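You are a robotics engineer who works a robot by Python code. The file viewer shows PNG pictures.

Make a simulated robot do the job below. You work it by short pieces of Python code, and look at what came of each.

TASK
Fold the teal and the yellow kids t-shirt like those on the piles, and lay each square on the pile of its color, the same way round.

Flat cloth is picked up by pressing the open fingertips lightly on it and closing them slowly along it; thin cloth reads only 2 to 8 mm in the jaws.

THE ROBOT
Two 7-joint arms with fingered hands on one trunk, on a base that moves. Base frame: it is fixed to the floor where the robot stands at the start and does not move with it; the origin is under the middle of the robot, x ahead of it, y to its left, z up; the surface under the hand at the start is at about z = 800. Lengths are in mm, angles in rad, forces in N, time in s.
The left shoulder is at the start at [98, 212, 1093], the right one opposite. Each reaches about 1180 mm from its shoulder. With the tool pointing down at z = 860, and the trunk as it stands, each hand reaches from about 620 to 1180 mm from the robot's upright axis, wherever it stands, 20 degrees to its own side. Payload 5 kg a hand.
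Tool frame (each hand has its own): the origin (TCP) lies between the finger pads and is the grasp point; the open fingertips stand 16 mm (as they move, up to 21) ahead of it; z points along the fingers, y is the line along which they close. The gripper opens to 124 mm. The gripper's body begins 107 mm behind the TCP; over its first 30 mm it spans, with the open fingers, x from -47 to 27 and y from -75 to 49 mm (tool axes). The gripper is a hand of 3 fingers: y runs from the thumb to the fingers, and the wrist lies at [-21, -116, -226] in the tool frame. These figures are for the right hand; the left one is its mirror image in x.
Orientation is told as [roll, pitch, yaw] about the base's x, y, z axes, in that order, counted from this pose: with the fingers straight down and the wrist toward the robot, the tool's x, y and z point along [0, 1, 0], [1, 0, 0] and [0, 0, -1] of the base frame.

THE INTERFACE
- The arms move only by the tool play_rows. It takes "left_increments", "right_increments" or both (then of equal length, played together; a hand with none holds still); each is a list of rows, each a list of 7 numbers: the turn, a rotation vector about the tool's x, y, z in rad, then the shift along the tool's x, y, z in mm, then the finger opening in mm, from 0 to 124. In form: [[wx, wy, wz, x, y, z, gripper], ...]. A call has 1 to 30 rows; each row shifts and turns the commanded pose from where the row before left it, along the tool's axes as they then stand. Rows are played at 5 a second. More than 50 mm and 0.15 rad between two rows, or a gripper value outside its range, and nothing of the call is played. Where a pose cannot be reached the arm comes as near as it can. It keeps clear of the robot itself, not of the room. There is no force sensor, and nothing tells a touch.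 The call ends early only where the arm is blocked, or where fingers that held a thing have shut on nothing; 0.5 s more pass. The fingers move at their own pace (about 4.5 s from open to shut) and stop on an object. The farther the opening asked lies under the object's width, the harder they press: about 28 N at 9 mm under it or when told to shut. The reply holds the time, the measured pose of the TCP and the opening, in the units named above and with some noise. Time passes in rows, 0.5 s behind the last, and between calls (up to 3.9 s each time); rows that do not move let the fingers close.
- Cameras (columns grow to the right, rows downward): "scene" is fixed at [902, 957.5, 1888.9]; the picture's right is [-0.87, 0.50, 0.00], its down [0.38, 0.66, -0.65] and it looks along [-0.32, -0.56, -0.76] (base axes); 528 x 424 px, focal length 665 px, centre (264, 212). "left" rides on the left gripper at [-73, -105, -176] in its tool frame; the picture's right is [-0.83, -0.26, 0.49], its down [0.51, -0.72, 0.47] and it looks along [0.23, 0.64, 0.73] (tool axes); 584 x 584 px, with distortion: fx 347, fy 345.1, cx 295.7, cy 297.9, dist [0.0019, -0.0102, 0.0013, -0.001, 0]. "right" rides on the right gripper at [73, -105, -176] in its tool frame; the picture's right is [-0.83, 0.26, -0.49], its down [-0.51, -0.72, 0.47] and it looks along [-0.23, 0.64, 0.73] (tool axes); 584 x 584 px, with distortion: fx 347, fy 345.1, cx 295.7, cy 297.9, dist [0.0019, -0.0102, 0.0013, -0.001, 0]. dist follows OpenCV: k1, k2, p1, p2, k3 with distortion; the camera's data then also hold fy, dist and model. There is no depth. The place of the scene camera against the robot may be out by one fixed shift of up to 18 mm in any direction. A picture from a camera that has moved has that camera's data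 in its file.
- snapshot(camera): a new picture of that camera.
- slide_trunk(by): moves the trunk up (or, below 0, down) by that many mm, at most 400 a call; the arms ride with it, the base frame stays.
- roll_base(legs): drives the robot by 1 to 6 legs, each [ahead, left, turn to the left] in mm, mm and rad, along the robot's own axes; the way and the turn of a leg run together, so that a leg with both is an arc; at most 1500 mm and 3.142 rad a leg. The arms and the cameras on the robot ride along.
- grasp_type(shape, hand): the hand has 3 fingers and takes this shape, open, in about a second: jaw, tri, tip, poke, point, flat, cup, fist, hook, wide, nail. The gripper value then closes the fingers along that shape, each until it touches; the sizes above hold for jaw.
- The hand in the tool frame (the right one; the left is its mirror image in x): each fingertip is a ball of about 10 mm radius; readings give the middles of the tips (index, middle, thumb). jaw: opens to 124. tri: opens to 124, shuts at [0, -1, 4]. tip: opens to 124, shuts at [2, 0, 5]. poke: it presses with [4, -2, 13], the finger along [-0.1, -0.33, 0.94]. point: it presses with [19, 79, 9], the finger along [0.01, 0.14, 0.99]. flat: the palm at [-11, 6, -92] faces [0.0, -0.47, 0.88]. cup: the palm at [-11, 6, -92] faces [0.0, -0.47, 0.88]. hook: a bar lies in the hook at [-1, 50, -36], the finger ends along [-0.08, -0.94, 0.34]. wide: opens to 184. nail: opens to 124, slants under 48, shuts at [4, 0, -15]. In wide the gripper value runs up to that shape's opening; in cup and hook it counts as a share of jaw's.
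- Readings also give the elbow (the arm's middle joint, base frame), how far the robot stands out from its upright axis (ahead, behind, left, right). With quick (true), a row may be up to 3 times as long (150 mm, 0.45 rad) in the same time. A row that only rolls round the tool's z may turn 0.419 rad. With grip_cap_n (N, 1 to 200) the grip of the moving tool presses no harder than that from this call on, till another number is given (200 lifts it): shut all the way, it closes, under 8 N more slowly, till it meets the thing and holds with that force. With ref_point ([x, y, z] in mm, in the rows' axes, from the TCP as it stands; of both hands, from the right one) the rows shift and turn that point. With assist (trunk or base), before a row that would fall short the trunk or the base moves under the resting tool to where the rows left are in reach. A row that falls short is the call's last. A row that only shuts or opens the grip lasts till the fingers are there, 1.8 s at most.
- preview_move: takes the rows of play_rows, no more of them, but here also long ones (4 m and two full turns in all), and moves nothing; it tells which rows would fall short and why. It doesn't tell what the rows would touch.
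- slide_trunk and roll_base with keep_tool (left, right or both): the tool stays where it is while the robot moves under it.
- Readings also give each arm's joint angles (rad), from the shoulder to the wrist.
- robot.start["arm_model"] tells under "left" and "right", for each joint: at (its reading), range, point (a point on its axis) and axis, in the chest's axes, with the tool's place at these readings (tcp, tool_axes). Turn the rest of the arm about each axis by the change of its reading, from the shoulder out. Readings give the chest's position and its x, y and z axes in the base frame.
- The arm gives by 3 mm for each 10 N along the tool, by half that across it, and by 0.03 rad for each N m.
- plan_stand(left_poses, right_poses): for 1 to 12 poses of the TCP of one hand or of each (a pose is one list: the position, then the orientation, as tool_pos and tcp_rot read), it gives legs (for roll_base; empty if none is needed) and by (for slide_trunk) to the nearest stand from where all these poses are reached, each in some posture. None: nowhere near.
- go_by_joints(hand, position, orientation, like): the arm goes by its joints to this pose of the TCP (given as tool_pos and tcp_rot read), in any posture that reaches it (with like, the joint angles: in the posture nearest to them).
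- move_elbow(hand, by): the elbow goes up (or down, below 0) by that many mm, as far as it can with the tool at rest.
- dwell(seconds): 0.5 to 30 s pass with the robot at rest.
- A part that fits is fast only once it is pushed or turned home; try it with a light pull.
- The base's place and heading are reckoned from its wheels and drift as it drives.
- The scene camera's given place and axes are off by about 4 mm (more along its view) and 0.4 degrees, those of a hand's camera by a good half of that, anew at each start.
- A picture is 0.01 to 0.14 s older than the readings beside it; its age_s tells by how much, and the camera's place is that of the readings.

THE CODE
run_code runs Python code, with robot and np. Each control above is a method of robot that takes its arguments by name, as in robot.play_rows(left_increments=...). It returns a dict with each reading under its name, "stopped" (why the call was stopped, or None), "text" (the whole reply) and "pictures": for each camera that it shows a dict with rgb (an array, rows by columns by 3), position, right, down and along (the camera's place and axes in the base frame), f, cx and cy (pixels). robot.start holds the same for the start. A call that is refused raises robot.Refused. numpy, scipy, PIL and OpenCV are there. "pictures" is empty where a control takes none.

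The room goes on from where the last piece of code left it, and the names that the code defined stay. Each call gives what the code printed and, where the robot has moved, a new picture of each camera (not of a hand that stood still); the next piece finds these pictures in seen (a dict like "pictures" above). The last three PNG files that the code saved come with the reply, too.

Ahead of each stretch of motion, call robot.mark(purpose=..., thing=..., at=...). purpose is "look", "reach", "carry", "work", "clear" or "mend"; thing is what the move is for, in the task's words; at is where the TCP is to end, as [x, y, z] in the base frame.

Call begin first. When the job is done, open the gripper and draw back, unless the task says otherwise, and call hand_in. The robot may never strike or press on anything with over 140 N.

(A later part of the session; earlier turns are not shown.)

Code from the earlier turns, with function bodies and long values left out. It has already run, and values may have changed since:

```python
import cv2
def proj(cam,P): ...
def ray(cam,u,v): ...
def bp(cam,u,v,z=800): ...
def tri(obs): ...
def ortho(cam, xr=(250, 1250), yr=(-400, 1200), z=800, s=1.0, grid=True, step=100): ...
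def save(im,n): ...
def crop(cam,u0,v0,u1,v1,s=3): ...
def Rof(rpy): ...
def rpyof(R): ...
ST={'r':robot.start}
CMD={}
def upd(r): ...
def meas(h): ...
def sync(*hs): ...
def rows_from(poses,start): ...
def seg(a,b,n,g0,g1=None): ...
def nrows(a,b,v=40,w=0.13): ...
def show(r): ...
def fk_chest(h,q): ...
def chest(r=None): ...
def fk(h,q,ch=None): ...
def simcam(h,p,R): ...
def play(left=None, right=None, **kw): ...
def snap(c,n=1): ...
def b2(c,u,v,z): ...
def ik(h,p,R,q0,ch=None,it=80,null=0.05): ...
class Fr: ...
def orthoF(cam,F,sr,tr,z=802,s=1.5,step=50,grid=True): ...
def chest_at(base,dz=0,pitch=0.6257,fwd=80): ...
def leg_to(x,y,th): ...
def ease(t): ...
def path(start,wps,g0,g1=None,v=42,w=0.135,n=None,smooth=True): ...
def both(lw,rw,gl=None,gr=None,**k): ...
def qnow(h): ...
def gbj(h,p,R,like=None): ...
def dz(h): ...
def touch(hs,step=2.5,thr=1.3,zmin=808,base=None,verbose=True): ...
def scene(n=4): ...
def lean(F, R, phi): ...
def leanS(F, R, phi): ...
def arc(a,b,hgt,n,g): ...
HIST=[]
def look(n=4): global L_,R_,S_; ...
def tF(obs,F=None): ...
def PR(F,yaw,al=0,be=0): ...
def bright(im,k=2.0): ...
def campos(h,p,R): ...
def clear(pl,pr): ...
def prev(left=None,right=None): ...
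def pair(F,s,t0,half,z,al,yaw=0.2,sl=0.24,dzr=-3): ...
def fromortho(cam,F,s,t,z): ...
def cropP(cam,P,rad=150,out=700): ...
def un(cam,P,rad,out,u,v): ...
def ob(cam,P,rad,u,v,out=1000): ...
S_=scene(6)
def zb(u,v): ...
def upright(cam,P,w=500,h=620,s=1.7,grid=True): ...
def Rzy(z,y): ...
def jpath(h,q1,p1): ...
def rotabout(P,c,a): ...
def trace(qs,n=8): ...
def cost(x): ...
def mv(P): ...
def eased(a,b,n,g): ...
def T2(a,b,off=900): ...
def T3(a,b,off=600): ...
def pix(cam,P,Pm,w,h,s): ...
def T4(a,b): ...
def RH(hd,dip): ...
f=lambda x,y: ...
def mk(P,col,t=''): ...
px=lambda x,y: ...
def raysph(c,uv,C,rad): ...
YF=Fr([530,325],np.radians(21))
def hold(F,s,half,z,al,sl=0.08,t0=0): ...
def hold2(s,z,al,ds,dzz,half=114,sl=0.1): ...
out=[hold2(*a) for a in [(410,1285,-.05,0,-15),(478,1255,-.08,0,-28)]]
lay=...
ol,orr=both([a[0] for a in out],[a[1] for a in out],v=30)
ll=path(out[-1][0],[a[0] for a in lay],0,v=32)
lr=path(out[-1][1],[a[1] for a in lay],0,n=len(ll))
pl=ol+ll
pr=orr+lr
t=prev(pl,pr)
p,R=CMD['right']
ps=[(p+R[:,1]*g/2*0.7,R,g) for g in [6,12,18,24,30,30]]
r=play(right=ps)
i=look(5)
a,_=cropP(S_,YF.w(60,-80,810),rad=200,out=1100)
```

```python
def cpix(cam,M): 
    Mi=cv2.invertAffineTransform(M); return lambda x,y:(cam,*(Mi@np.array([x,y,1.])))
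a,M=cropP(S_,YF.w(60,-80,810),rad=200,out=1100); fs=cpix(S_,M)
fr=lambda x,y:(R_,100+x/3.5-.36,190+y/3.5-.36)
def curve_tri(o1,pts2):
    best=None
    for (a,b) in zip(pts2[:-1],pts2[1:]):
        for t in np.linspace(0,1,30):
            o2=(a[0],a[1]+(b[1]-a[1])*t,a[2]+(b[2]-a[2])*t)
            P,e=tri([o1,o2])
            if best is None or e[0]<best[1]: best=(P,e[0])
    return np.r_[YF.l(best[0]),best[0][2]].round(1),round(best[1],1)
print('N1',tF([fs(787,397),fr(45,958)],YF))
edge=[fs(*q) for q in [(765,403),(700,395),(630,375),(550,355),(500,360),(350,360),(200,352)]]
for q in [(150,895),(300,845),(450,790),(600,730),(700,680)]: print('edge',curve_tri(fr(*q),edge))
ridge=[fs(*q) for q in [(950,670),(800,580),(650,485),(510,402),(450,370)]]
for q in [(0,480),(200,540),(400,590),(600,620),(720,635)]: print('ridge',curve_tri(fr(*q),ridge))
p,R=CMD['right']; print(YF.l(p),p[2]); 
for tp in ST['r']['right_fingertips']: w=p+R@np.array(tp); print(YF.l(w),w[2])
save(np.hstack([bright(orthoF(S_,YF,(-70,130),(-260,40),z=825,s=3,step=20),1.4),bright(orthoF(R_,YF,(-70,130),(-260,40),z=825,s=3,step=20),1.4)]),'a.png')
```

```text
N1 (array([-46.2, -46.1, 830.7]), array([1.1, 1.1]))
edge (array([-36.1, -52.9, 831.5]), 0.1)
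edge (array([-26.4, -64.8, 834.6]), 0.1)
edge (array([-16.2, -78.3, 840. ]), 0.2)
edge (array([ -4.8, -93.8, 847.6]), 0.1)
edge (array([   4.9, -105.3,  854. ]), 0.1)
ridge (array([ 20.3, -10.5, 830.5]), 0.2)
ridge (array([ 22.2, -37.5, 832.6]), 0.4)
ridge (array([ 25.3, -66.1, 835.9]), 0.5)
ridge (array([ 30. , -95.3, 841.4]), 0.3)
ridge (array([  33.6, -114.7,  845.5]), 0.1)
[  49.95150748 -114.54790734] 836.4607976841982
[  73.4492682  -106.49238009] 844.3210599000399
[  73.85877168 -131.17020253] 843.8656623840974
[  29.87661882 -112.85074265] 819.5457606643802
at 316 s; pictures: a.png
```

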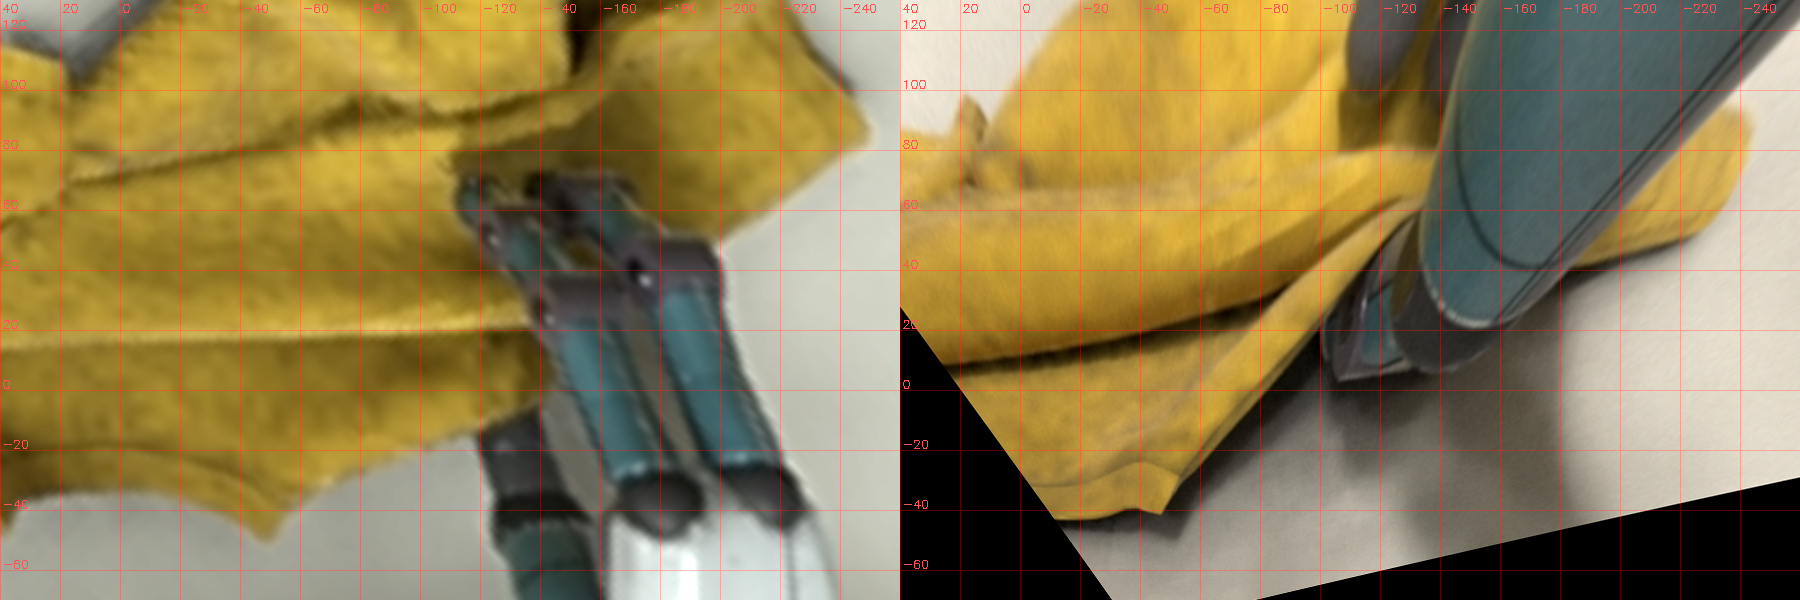

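```python
c=HIST[60][0]
im=bright(cv2.resize(c['rgb'][100:424,0:330],None,fx=3.4,fy=3.4,interpolation=cv2.INTER_CUBIC),1.4).copy()
poly=[(114,1300),(250,1230),(200,1150),(165,1170),(165,880),(-165,880),(-165,1170),(-200,1150),(-250,1230),(-114,1300)]
uv=np.array([proj(c,YF.w(330,t,z)) for t,z in poly]); uv=((uv-[0,100]+.5)*3.4).astype(np.int32)
cv2.polylines(im,[uv],True,(255,0,0),1)
save(im,'a.png')
c=HIST[60][2]; im=bright(cv2.resize(c['rgb'],None,fx=1.8,fy=1.8,interpolation=cv2.INTER_CUBIC),1.5).copy()
uv=np.array([proj(c,YF.w(330,t,z)) for t,z in poly]); uv=((uv+.5)*1.8).astype(np.int32)
cv2.polylines(im,[uv],True,(255,0,0),1); save(im,'b.png')
```

```text
at 316 s; pictures: a.png, b.png
```

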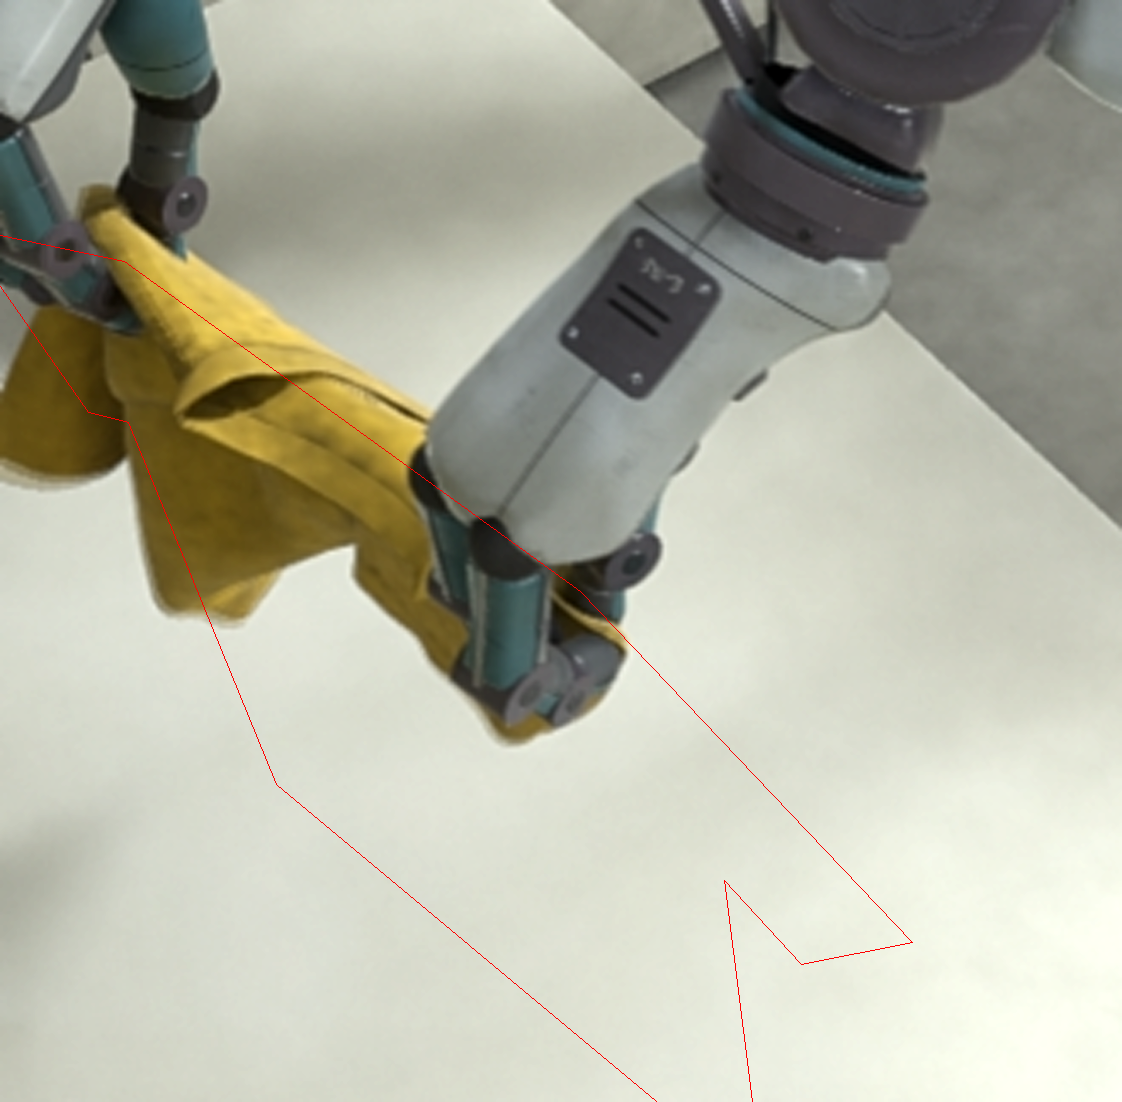

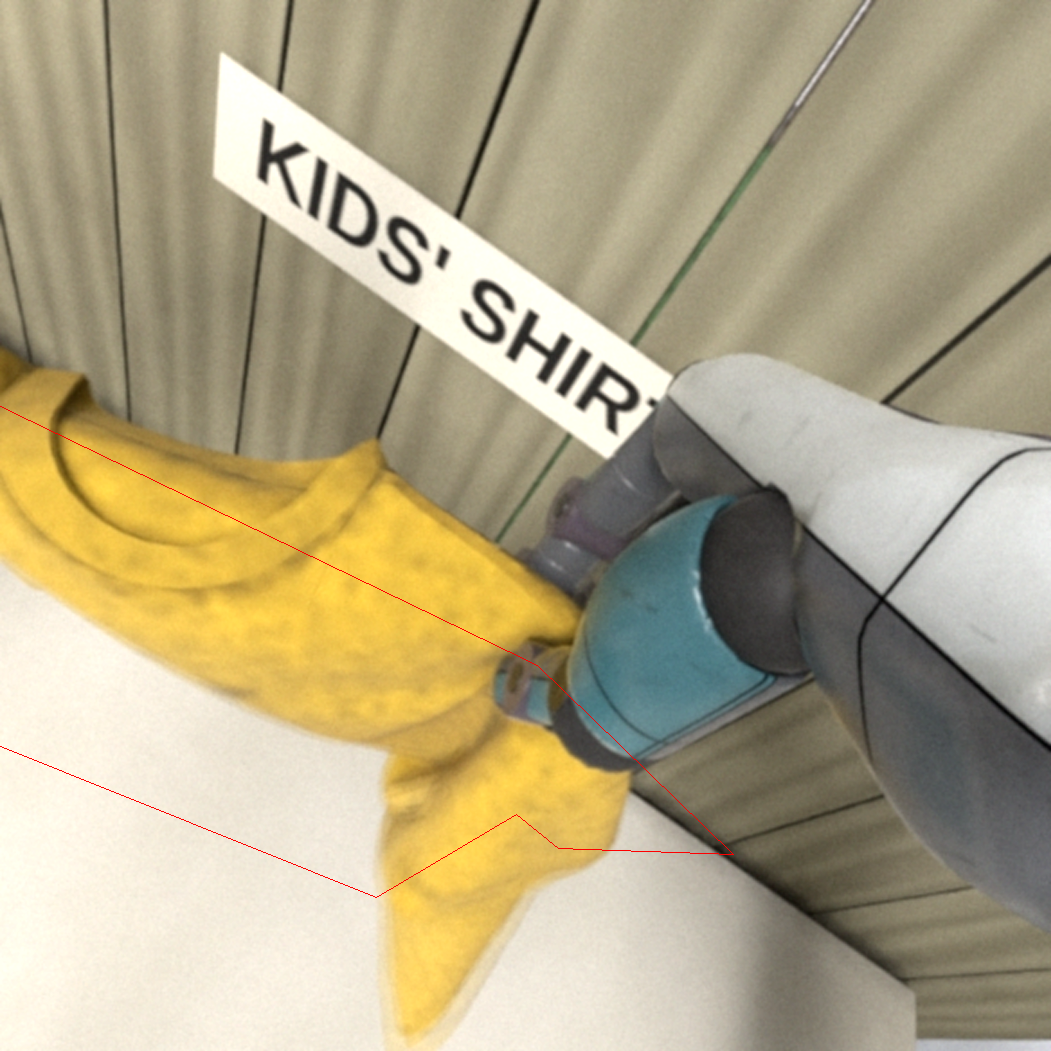

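```python
p,R=CMD['right']
def bythumb(Th,R,g): return (Th-R@np.array([0,-(10+g/2),3]),R,g)
Th0=p+R@np.array([0,-25,3]); print(YF.l(Th0),Th0[2])
Ra=lean(YF,PR(YF,0.15,-0.76),-0.07); Rb=lean(YF,PR(YF,0.3,-0.85),0.0)
W=[(Th0,R),(YF.w(22,-107,821),Ra),(YF.w(-5,-72,822),Rb)]
tp=path(W[0],W[1:],30,30,v=7,w=0.06)
gs=np.interp(np.arange(1,len(tp)+1),[0,3,len(tp)],[30,44,40])
ps=[bythumb(a[0],a[1],g) for a,g in zip(tp,gs)]
for a in ps:
    w=a[0]+a[1]@np.array([-16,10+a[2]/2,6]); print(YF.l(w).round(),w[2].round(),a[2].round(),end=' | ')
t=prev(right=ps); cl=clear([CMD['left']+(0,)],ps); print(len(ps),t,cl)
```

```text
[  30.20645612 -112.98803474] 820.9141020847546
[  77. -129.] 848.0 35.0 | [  78. -127.] 853.0 39.0 | [  78. -124.] 858.0 44.0 | [  74. -120.] 861.0 44.0 | [  70. -116.] 862.0 43.0 | [  66. -112.] 862.0 42.0 | [  62. -106.] 863.0 42.0 | [ 57. -99.] 864.0 42.0 | [ 52. -92.] 864.0 41.0 | [ 46. -84.] 865.0 40.0 | [ 40. -75.] 865.0 40.0 | 11 every row is in reach 59
at 316 s; pictures: scene
```

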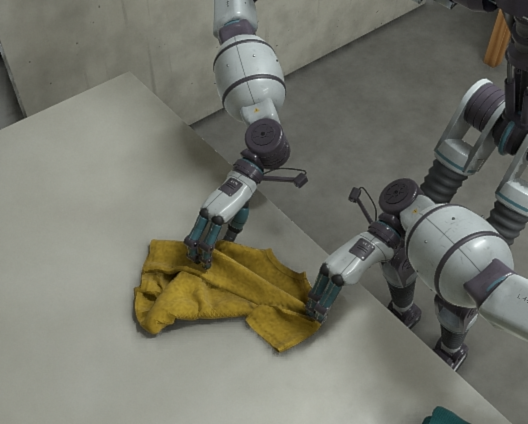

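```python
robot.mark(purpose='mend',thing='yellow kids t-shirt',at=[float(x) for x in ps[-1][0]])
r=play(right=ps); print(r['right_finger_gap'],r['left_finger_gap'],r['stopped'],dz('right'),qnow('right'))
i=look(5); print(i)
a,M=cropP(S_,YF.w(30,-60,820),rad=150,out=1100); save(bright(a,1.4),'a.png'); fs=cpix(S_,M)
save(bright(cv2.resize(R_['rgb'][190:470,100:460],None,fx=3.5,fy=3.5,interpolation=cv2.INTER_CUBIC),1.6),'b.png')
```

```text
40.3 3.7 None -0.6183615918636178 [ 0.688  1.136 -1.148  2.169 -1.168 -0.663  2.019]
64
at 319 s; pictures: scene, right, a.png, b.png
```

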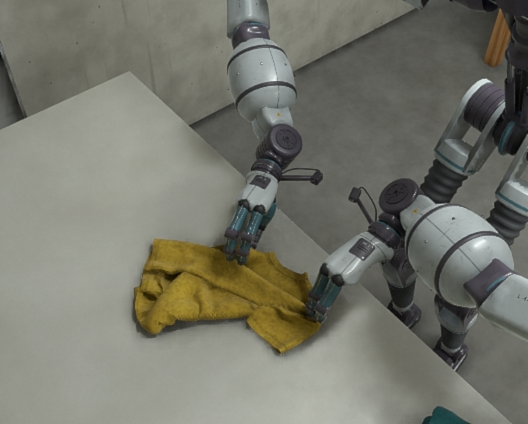

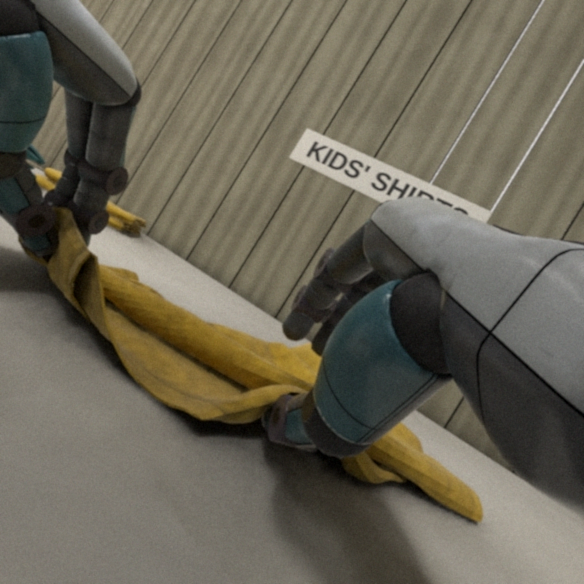

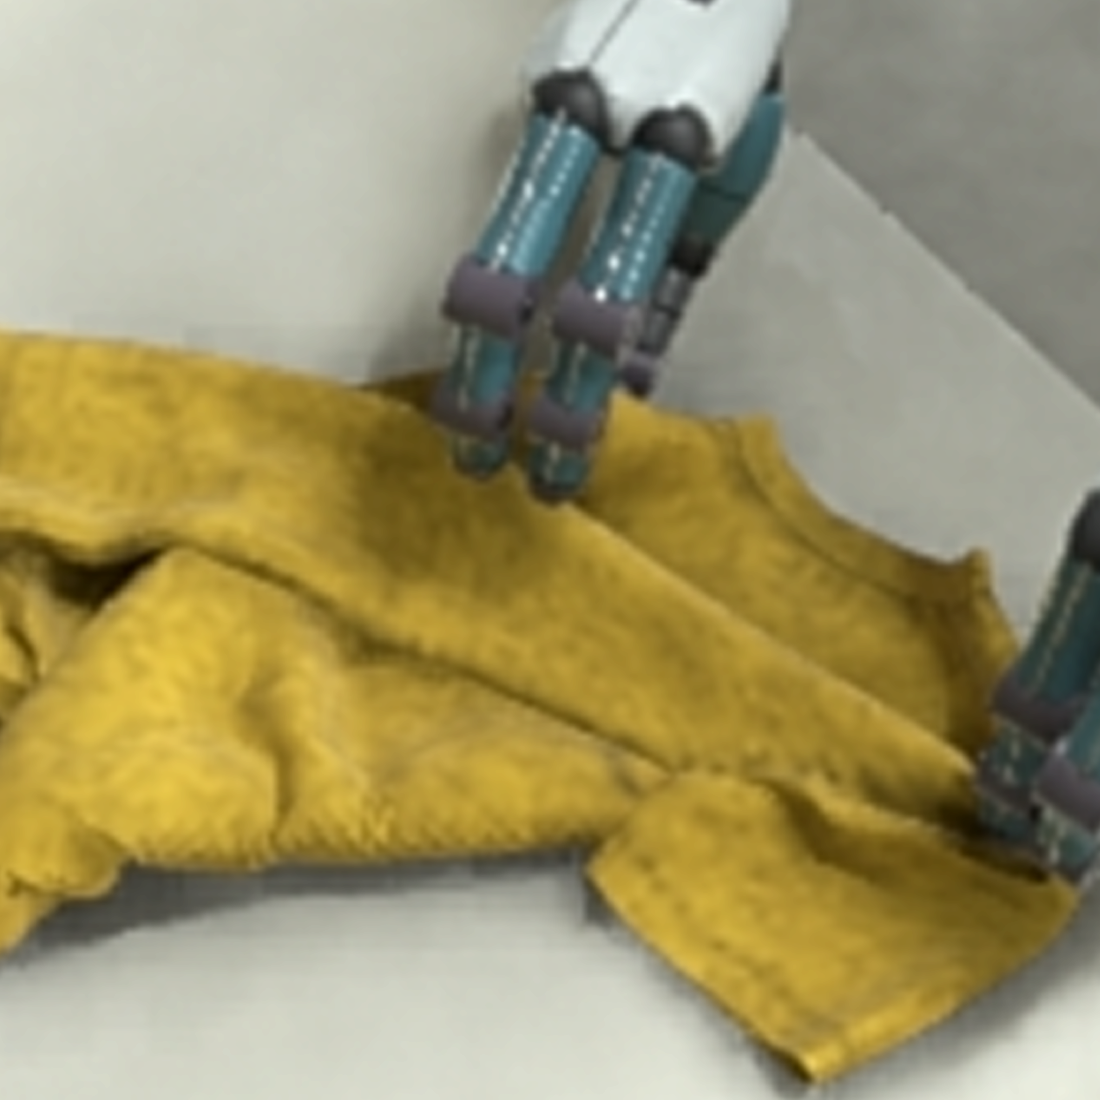

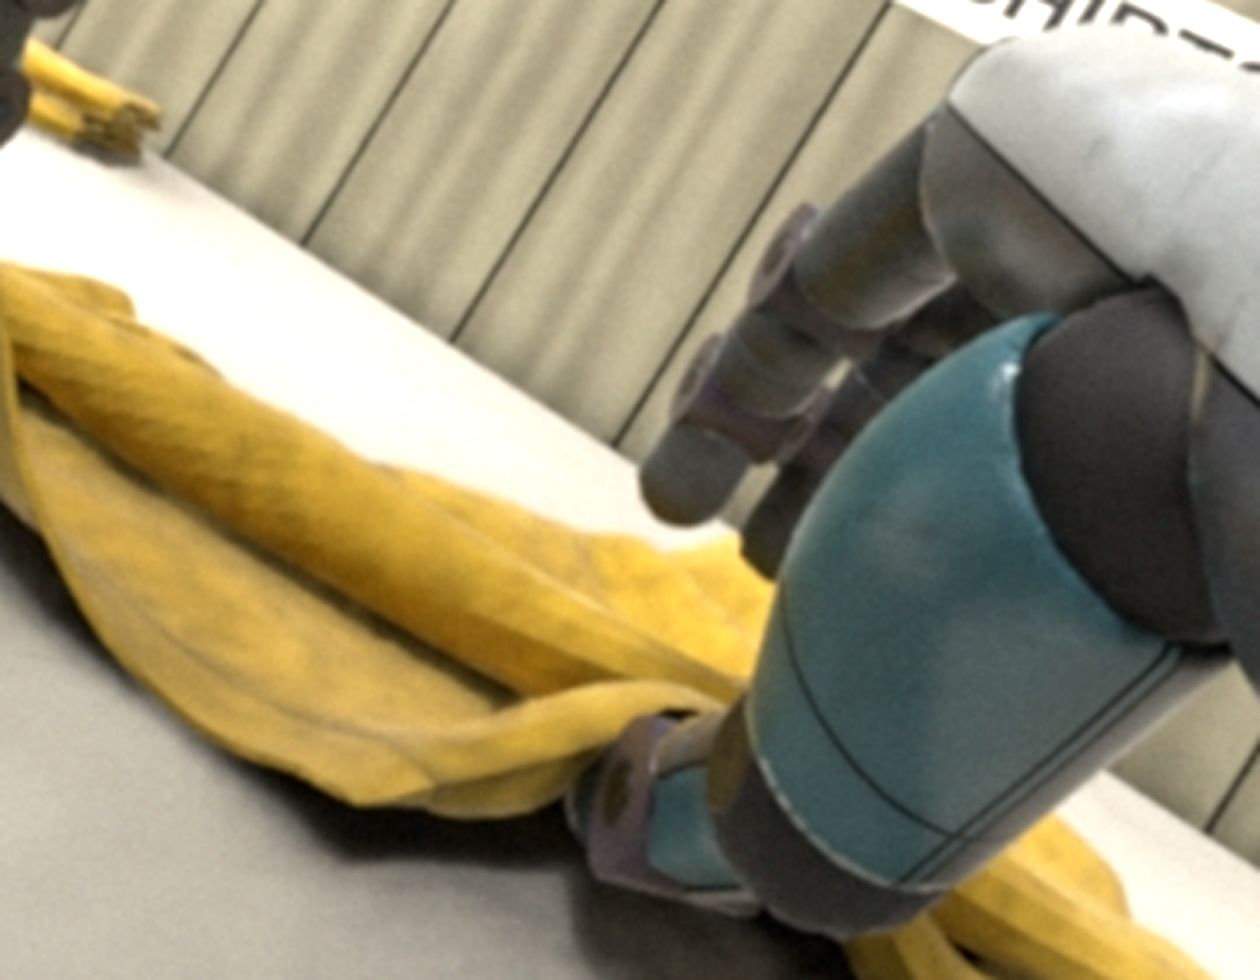

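```python
Th=YF.w(-5,-72,822)
ps=[bythumb(Th+np.array([0,0,2.0])*min(1,k/3),Rb,g) for k,g in enumerate([35,30,25,20,15,10,5,0,0,0],1)]
robot.mark(purpose='reach',thing='yellow kids t-shirt',at=[float(x) for x in ps[-1][0]])
r=play(right=ps); print(r['right_finger_gap'],r['left_finger_gap'],r['stopped'],dz('right'),r['right_fingertips'])
i=look(5); print(i)
a,M=cropP(S_,YF.w(30,-60,820),rad=150,out=1100); save(bright(a,1.4),'a.png'); fs=cpix(S_,M)
save(bright(cv2.resize(R_['rgb'][190:470,100:460],None,fx=3.5,fy=3.5,interpolation=cv2.INTER_CUBIC),1.6),'b.png')
```

```text
0.0 3.7 None -0.2927534890578727 [[8.7, 6.2, 6.5], [-15.8, 3.5, 6.4], [0.3, -11.5, 5.3]]
65
at 322 s; pictures: scene, right, a.png, b.png
```

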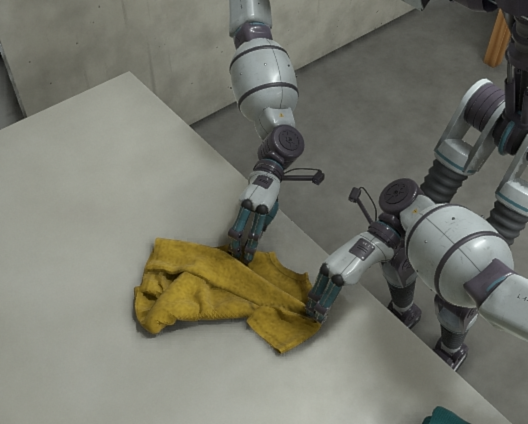

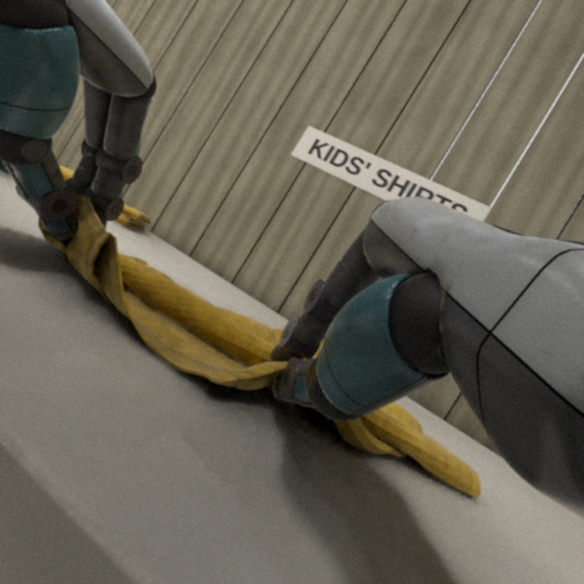

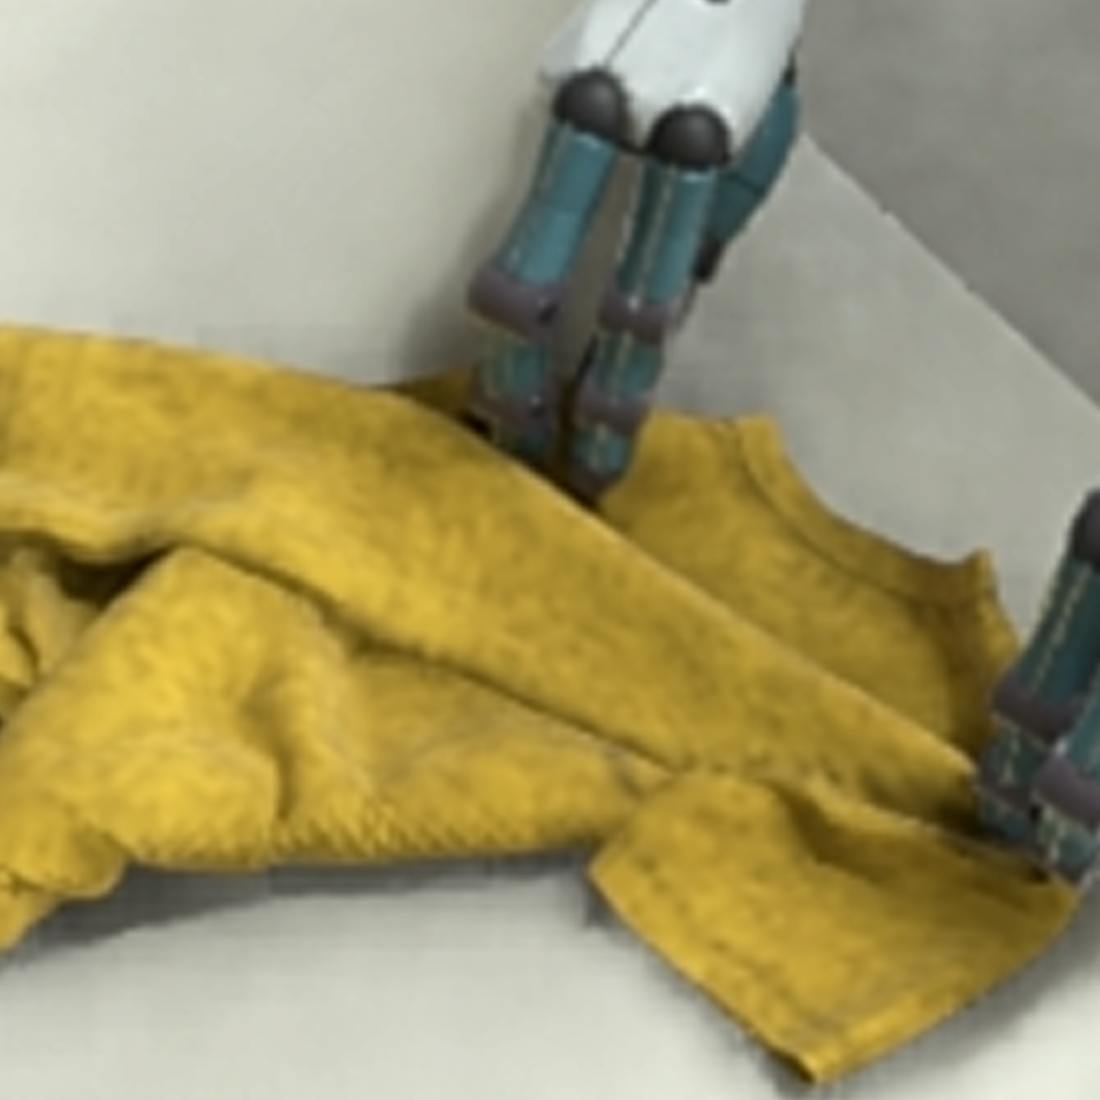

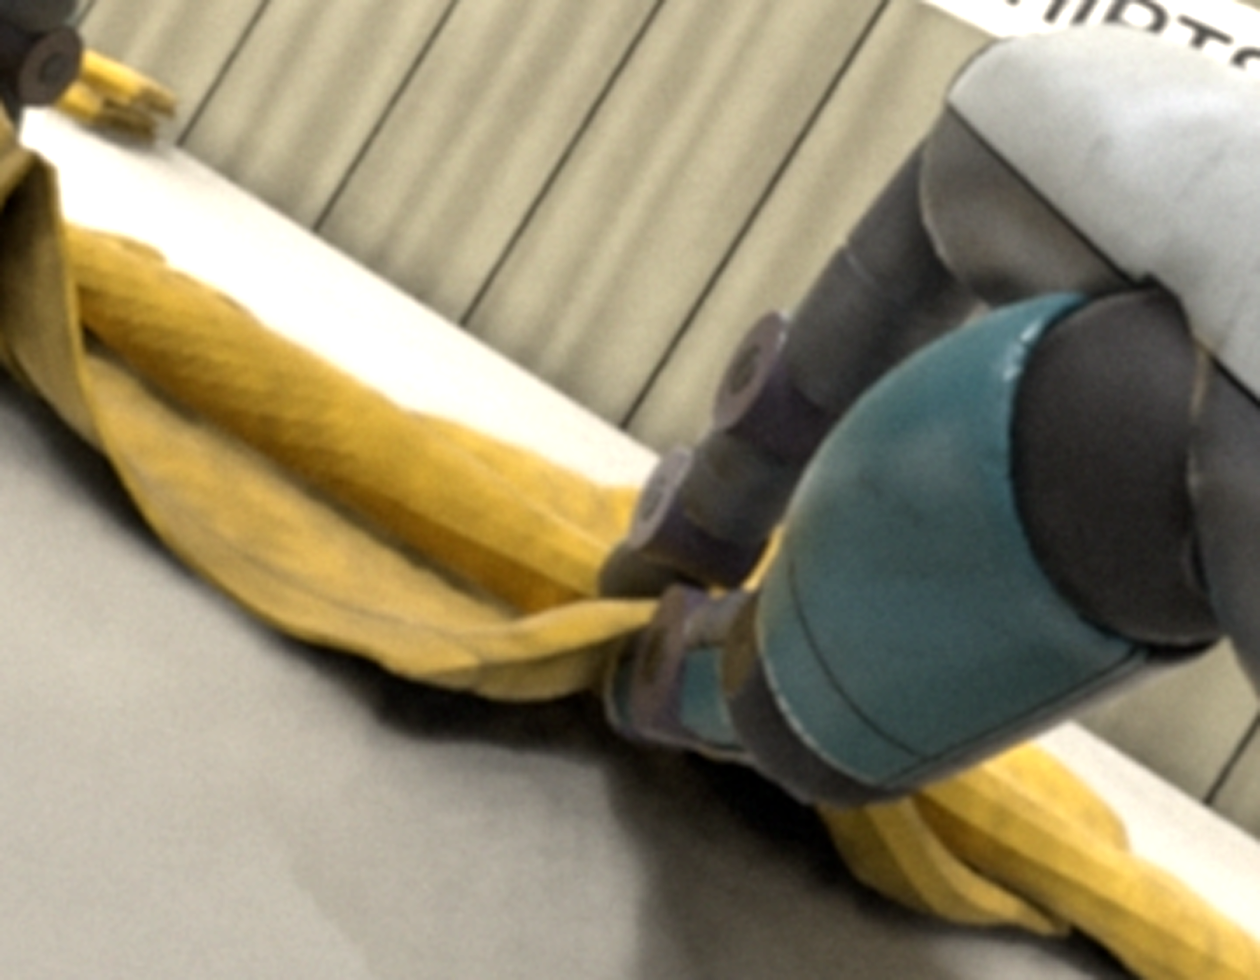

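```python
def hold3(s,z,al,half=93,t0=22,yaw=0.12,sl=0.16,dzr=0,ds=0):
    return (YF.w(s,t0+half,z),lean(YF,PR(YF,-yaw,al),sl)),(YF.w(s+ds,t0-half,z+dzr),lean(YF,PR(YF,yaw,al),-sl))
for al in [0,-.3,-.55]:
    a,b=hold3(30,930,al); print(al,clear([a+(0,)],[b+(0,)]))
a,b=hold3(25,940,-.45)
pl,pr=both([a],[b],v=16,w=0.07)
t=prev(pl,pr); cl=clear(pl,pr); print(len(pl),t,cl)
if t.startswith('every') and cl>40:
    robot.mark(purpose='mend',thing='yellow kids t-shirt',at=[float(x) for x in a[0]])
    r=play(pl,pr); show(r); print(r['right_fingertips'])
    i=look(3); print(i)
    a,M=cropP(S_,YF.w(30,-20,880),rad=240,out=1000); save(bright(a,1.4),'a.png')
```

```text
0 72
-0.3 71
-0.55 64
7 every row is in reach 66
t 324.1 stopped None base [-30.5, 293.7, 0.226] chest [10.4, 302.6, 1300.2]
left [512.0, 441.3, 939.6] [-0.183, -0.459, 0.321] gap 3.7 q [1.733, 0.679, -1.974, 2.426, -0.047, -1.656, 2.026] el [288.9, 866.1, 1192.0]
right [579.6, 266.9, 939.4] [0.178, -0.462, 0.409] gap 0.0 q [1.065, 1.208, -1.194, 2.396, -0.028, -0.857, 1.47] el [308.2, -293.0, 1145.0]
[[8.9, 4.5, 5.9], [-17.8, 0.4, 3.5], [-1.0, -9.5, 3.9]]
66
at 326 s; pictures: scene, right, left, a.png
```

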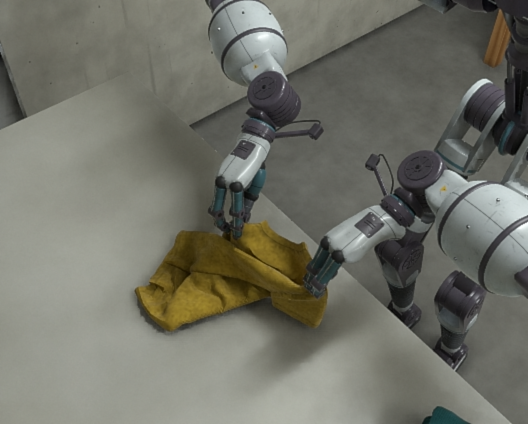

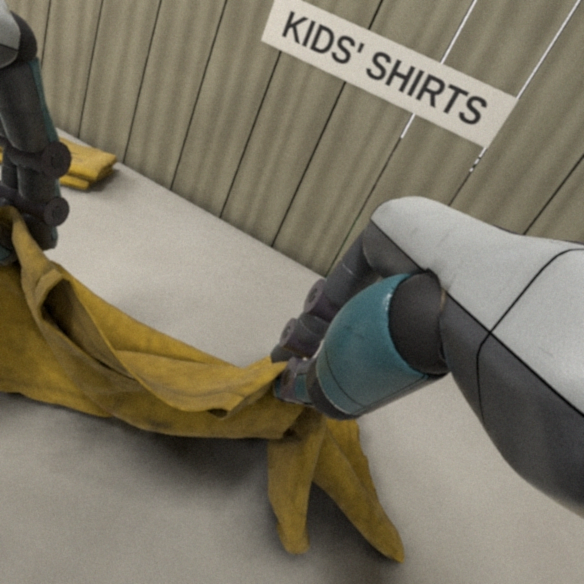

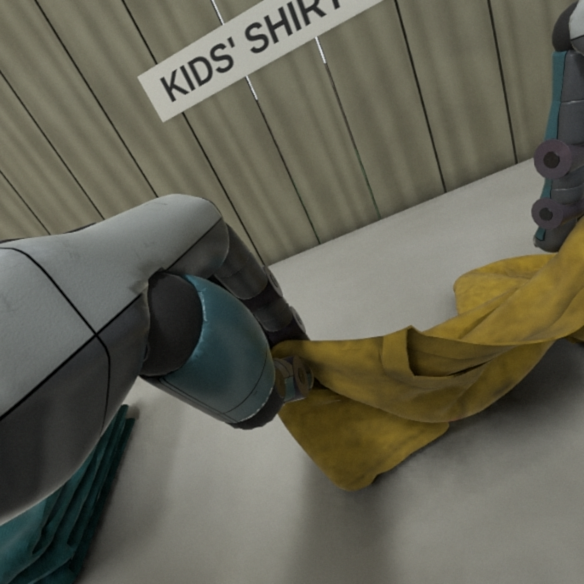

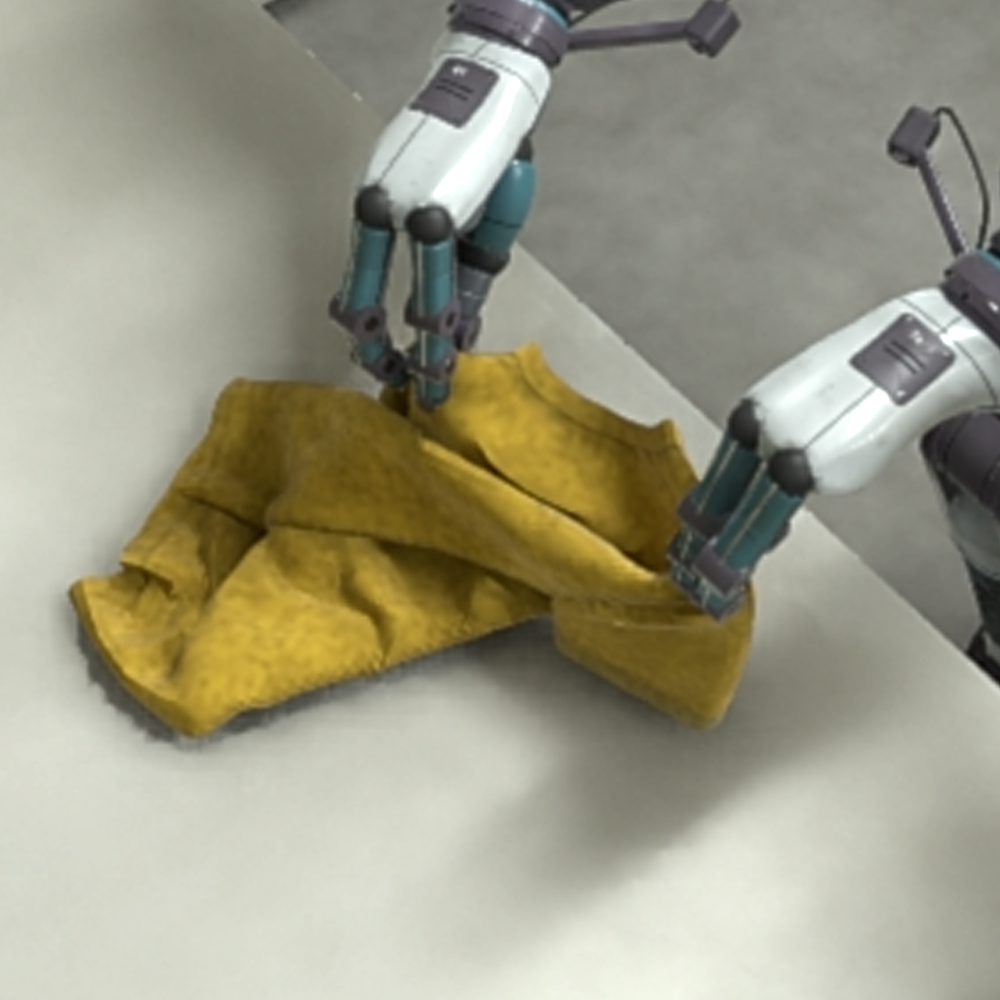

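```python
w1=hold3(85,1060,-.15); w2=hold3(190,1200,0.0); w3=hold3(290,1290,0.0)
pl,pr=both([w1[0],w2[0],w3[0]],[w1[1],w2[1],w3[1]],v=32,w=0.08)
t=prev(pl,pr); cl=clear(pl,pr); print(len(pl),t,cl)
if t.startswith('every') and cl>40:
    robot.mark(purpose='mend',thing='yellow kids t-shirt',at=[float(x) for x in w3[0][0]])
    r=play(pl,pr); show(r); print(r['right_fingertips'])
    i=look(2); print(i)
    save(bright(cv2.resize(S_['rgb'],None,fx=2,fy=2,interpolation=cv2.INTER_CUBIC),1.3),'a.png')
```

```text
14 every row is in reach 69
t 329.7 stopped None base [-30.5, 293.7, 0.226] chest [10.9, 302.6, 1298.7]
left [761.5, 536.7, 1287.8] [-0.162, -0.018, 0.244] gap 3.7 q [2.244, 0.628, -1.522, 1.621, 1.314, -1.309, 1.108] el [305.0, 846.8, 1408.2]
right [827.5, 363.3, 1288.4] [0.155, -0.023, 0.487] gap 0.0 q [1.957, 0.66, -1.098, 1.506, 1.293, -1.398, 0.593] el [525.0, -71.0, 1306.9]
[[8.9, 4.5, 5.9], [-17.8, 0.4, 3.5], [-1.0, -9.5, 3.9]]
67
at 331 s; pictures: scene, right, left, a.png
```

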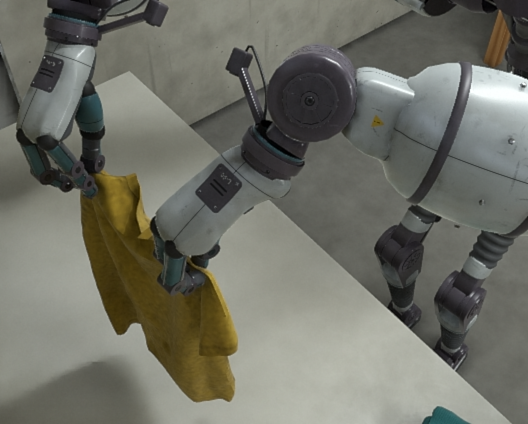

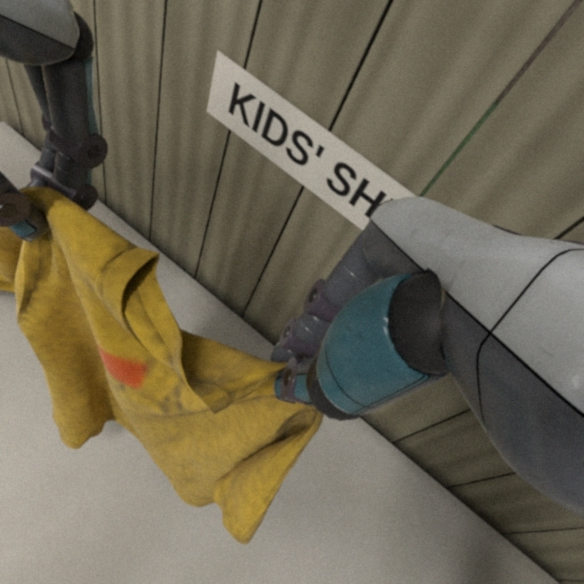

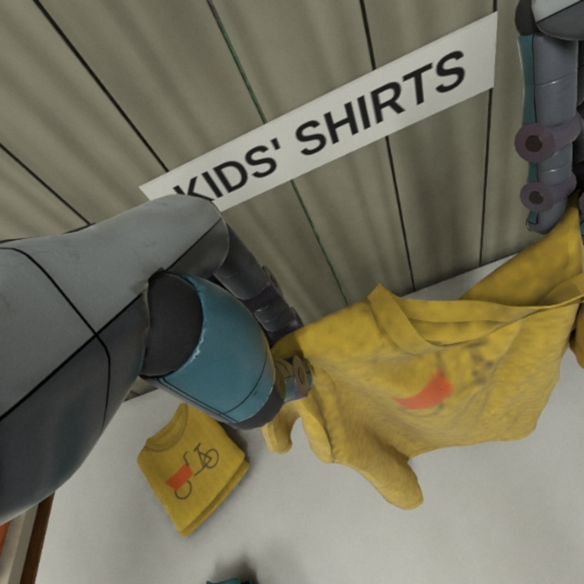

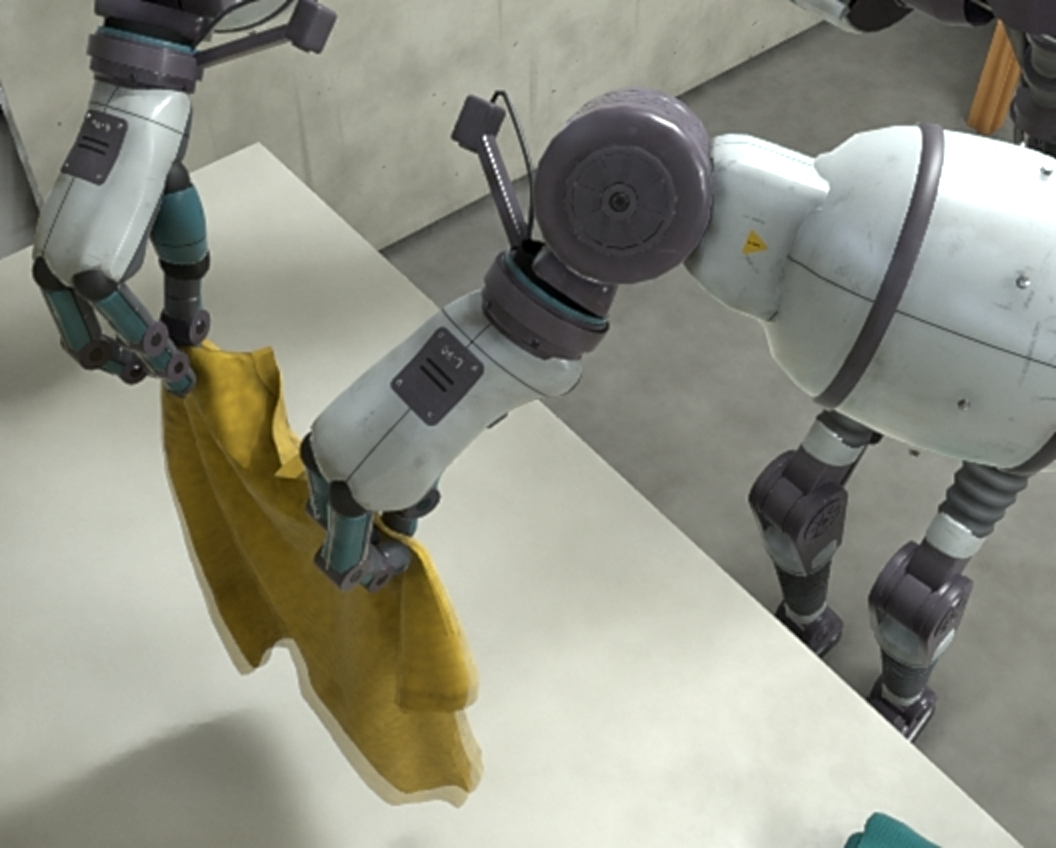

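```python
S1_,L1_,R1_=HIST[67]
save(bright(cv2.resize(R1_['rgb'][150:560,0:400],None,fx=2.6,fy=2.6,interpolation=cv2.INTER_CUBIC),1.4),'a.png')
save(bright(cv2.resize(L1_['rgb'][150:560,184:584],None,fx=2.6,fy=2.6,interpolation=cv2.INTER_CUBIC),1.4),'b.png')
print('N2',tF([(R1_,157,253),(L1_,381,284)],YF))
print('N1',tF([(R1_,213,410),(S1_,136,174)],YF))
print('backneck',tF([(R1_,183,333),(L1_,462,298)],YF))
print('hemL',tF([(R1_,75,447),(L1_,412,508)],YF),tF([(R1_,75,447),(S1_,230,401)],YF))
print('hemR',tF([(R1_,207,505),(S1_,122,335)],YF))
print(YF.l(CMD['left'][0]),YF.l(CMD['right'][0]))
```

```text
N2 (array([ 308.2,   39.9, 1295.5]), array([0.2, 0.2]))
N1 (array([ 243.3,  -37.5, 1285.2]), array([3.1, 3.1]))
backneck (array([ 283.1,    1. , 1272.5]), array([0.8, 0.8]))
hemL (array([255.5, 109.2, 846.8]), array([3.3, 3.3])) (array([256.7, 109.6, 850.3]), array([2.1, 2.1]))
hemR (array([ 280.1, -109. ,  857.8]), array([7.4, 7.4]))
[290. 115.] [290. -71.]
at 331 s; pictures: a.png, b.png
```

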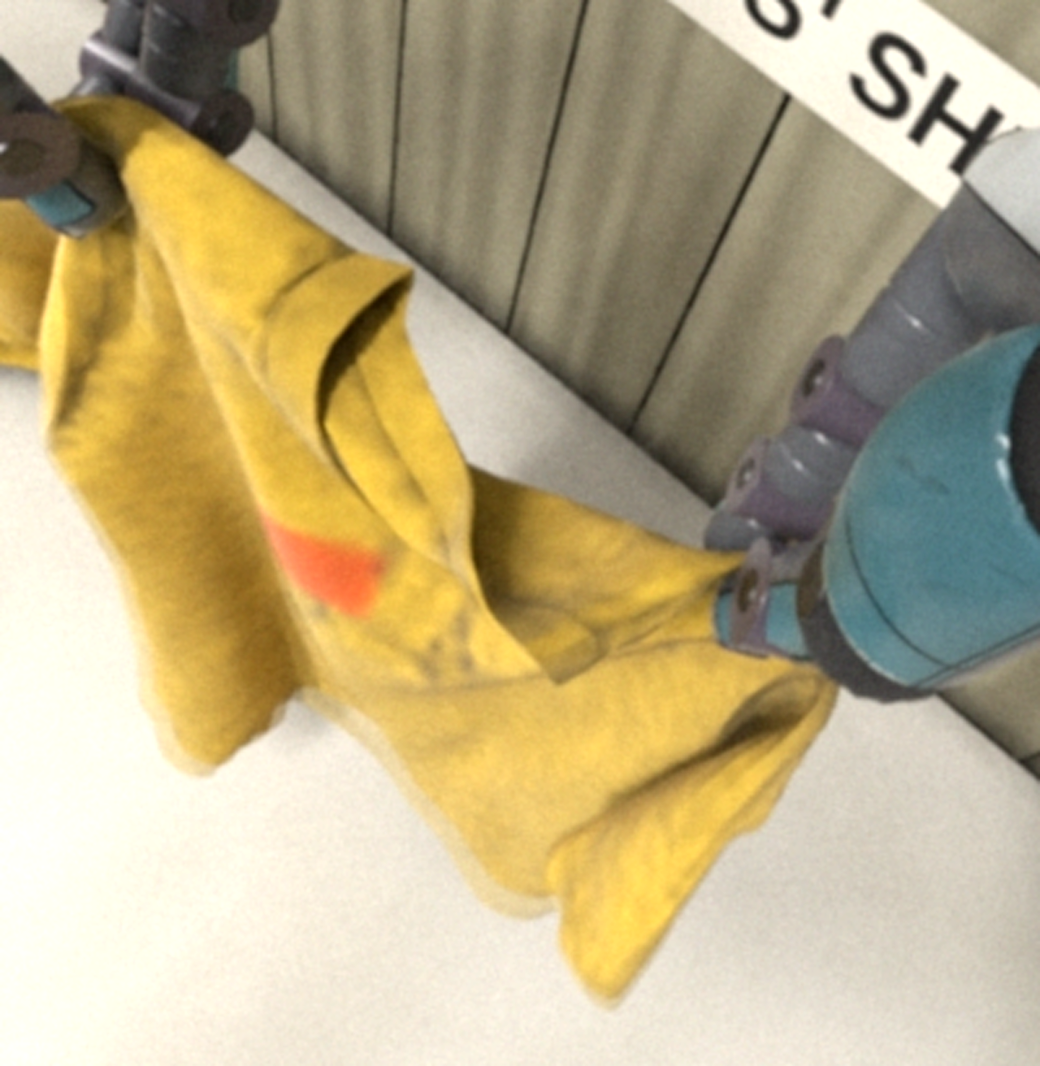

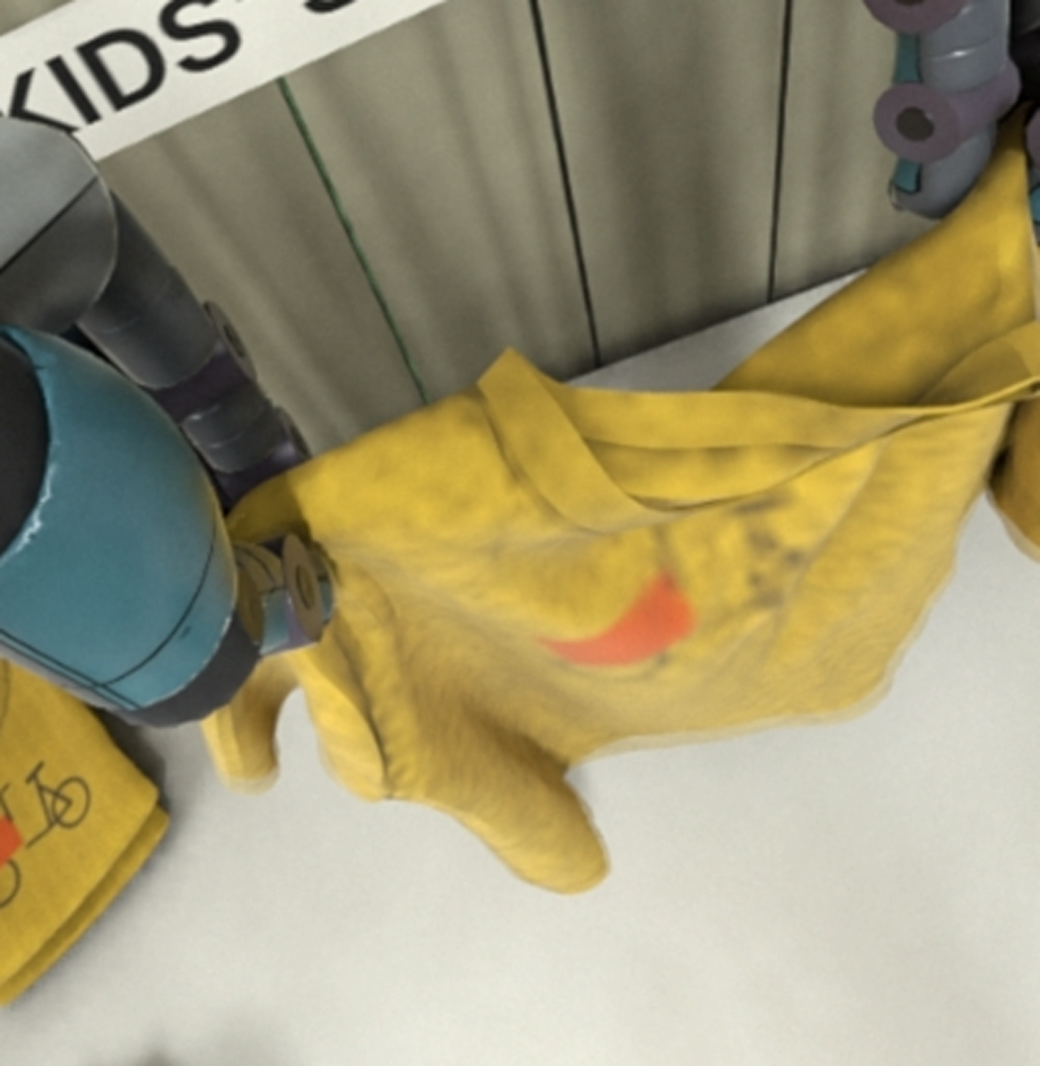

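```python
w=hold3(400,1275,-0.05,half=108,t0=12,yaw=0.03,sl=0.12)
pl=eased(CMD['left'],w[0],8,0); pr=eased(CMD['right'],w[1],8,0)
t=prev(pl,pr); cl=clear(pl,pr); print(len(pl),t,cl)
if t.startswith('every') and cl>40:
    robot.mark(purpose='carry',thing='yellow kids t-shirt',at=[float(x) for x in w[0][0]])
    r=play(pl,pr); show(r); print(r['right_fingertips'])
    i=look(1); print(i)
    save(np.hstack([bright(cv2.resize(L_['rgb'][150:584,184:584],None,fx=2.2,fy=2.2,interpolation=cv2.INTER_CUBIC),1.4),bright(cv2.resize(R_['rgb'][150:584,0:400],None,fx=2.2,fy=2.2,interpolation=cv2.INTER_CUBIC),1.4)]),'a.png')
```

```text
8 every row is in reach 67
t 336.6 stopped None base [-30.5, 293.7, 0.226] chest [10.6, 302.2, 1299.3]
left [862.0, 579.9, 1273.7] [-0.122, -0.056, 0.341] gap 3.7 q [2.208, 0.497, -1.557, 1.312, 1.241, -1.255, 1.019] el [349.0, 800.0, 1400.9]
right [938.6, 378.5, 1274.0] [0.116, -0.054, 0.394] gap 0.0 q [1.981, 0.503, -1.14, 1.159, 1.192, -1.306, 0.48] el [545.0, 1.9, 1317.1]
[[8.9, 4.5, 5.9], [-17.8, 0.4, 3.5], [-1.0, -9.5, 3.9]]
68
at 337 s; pictures: scene, right, left, a.png
```

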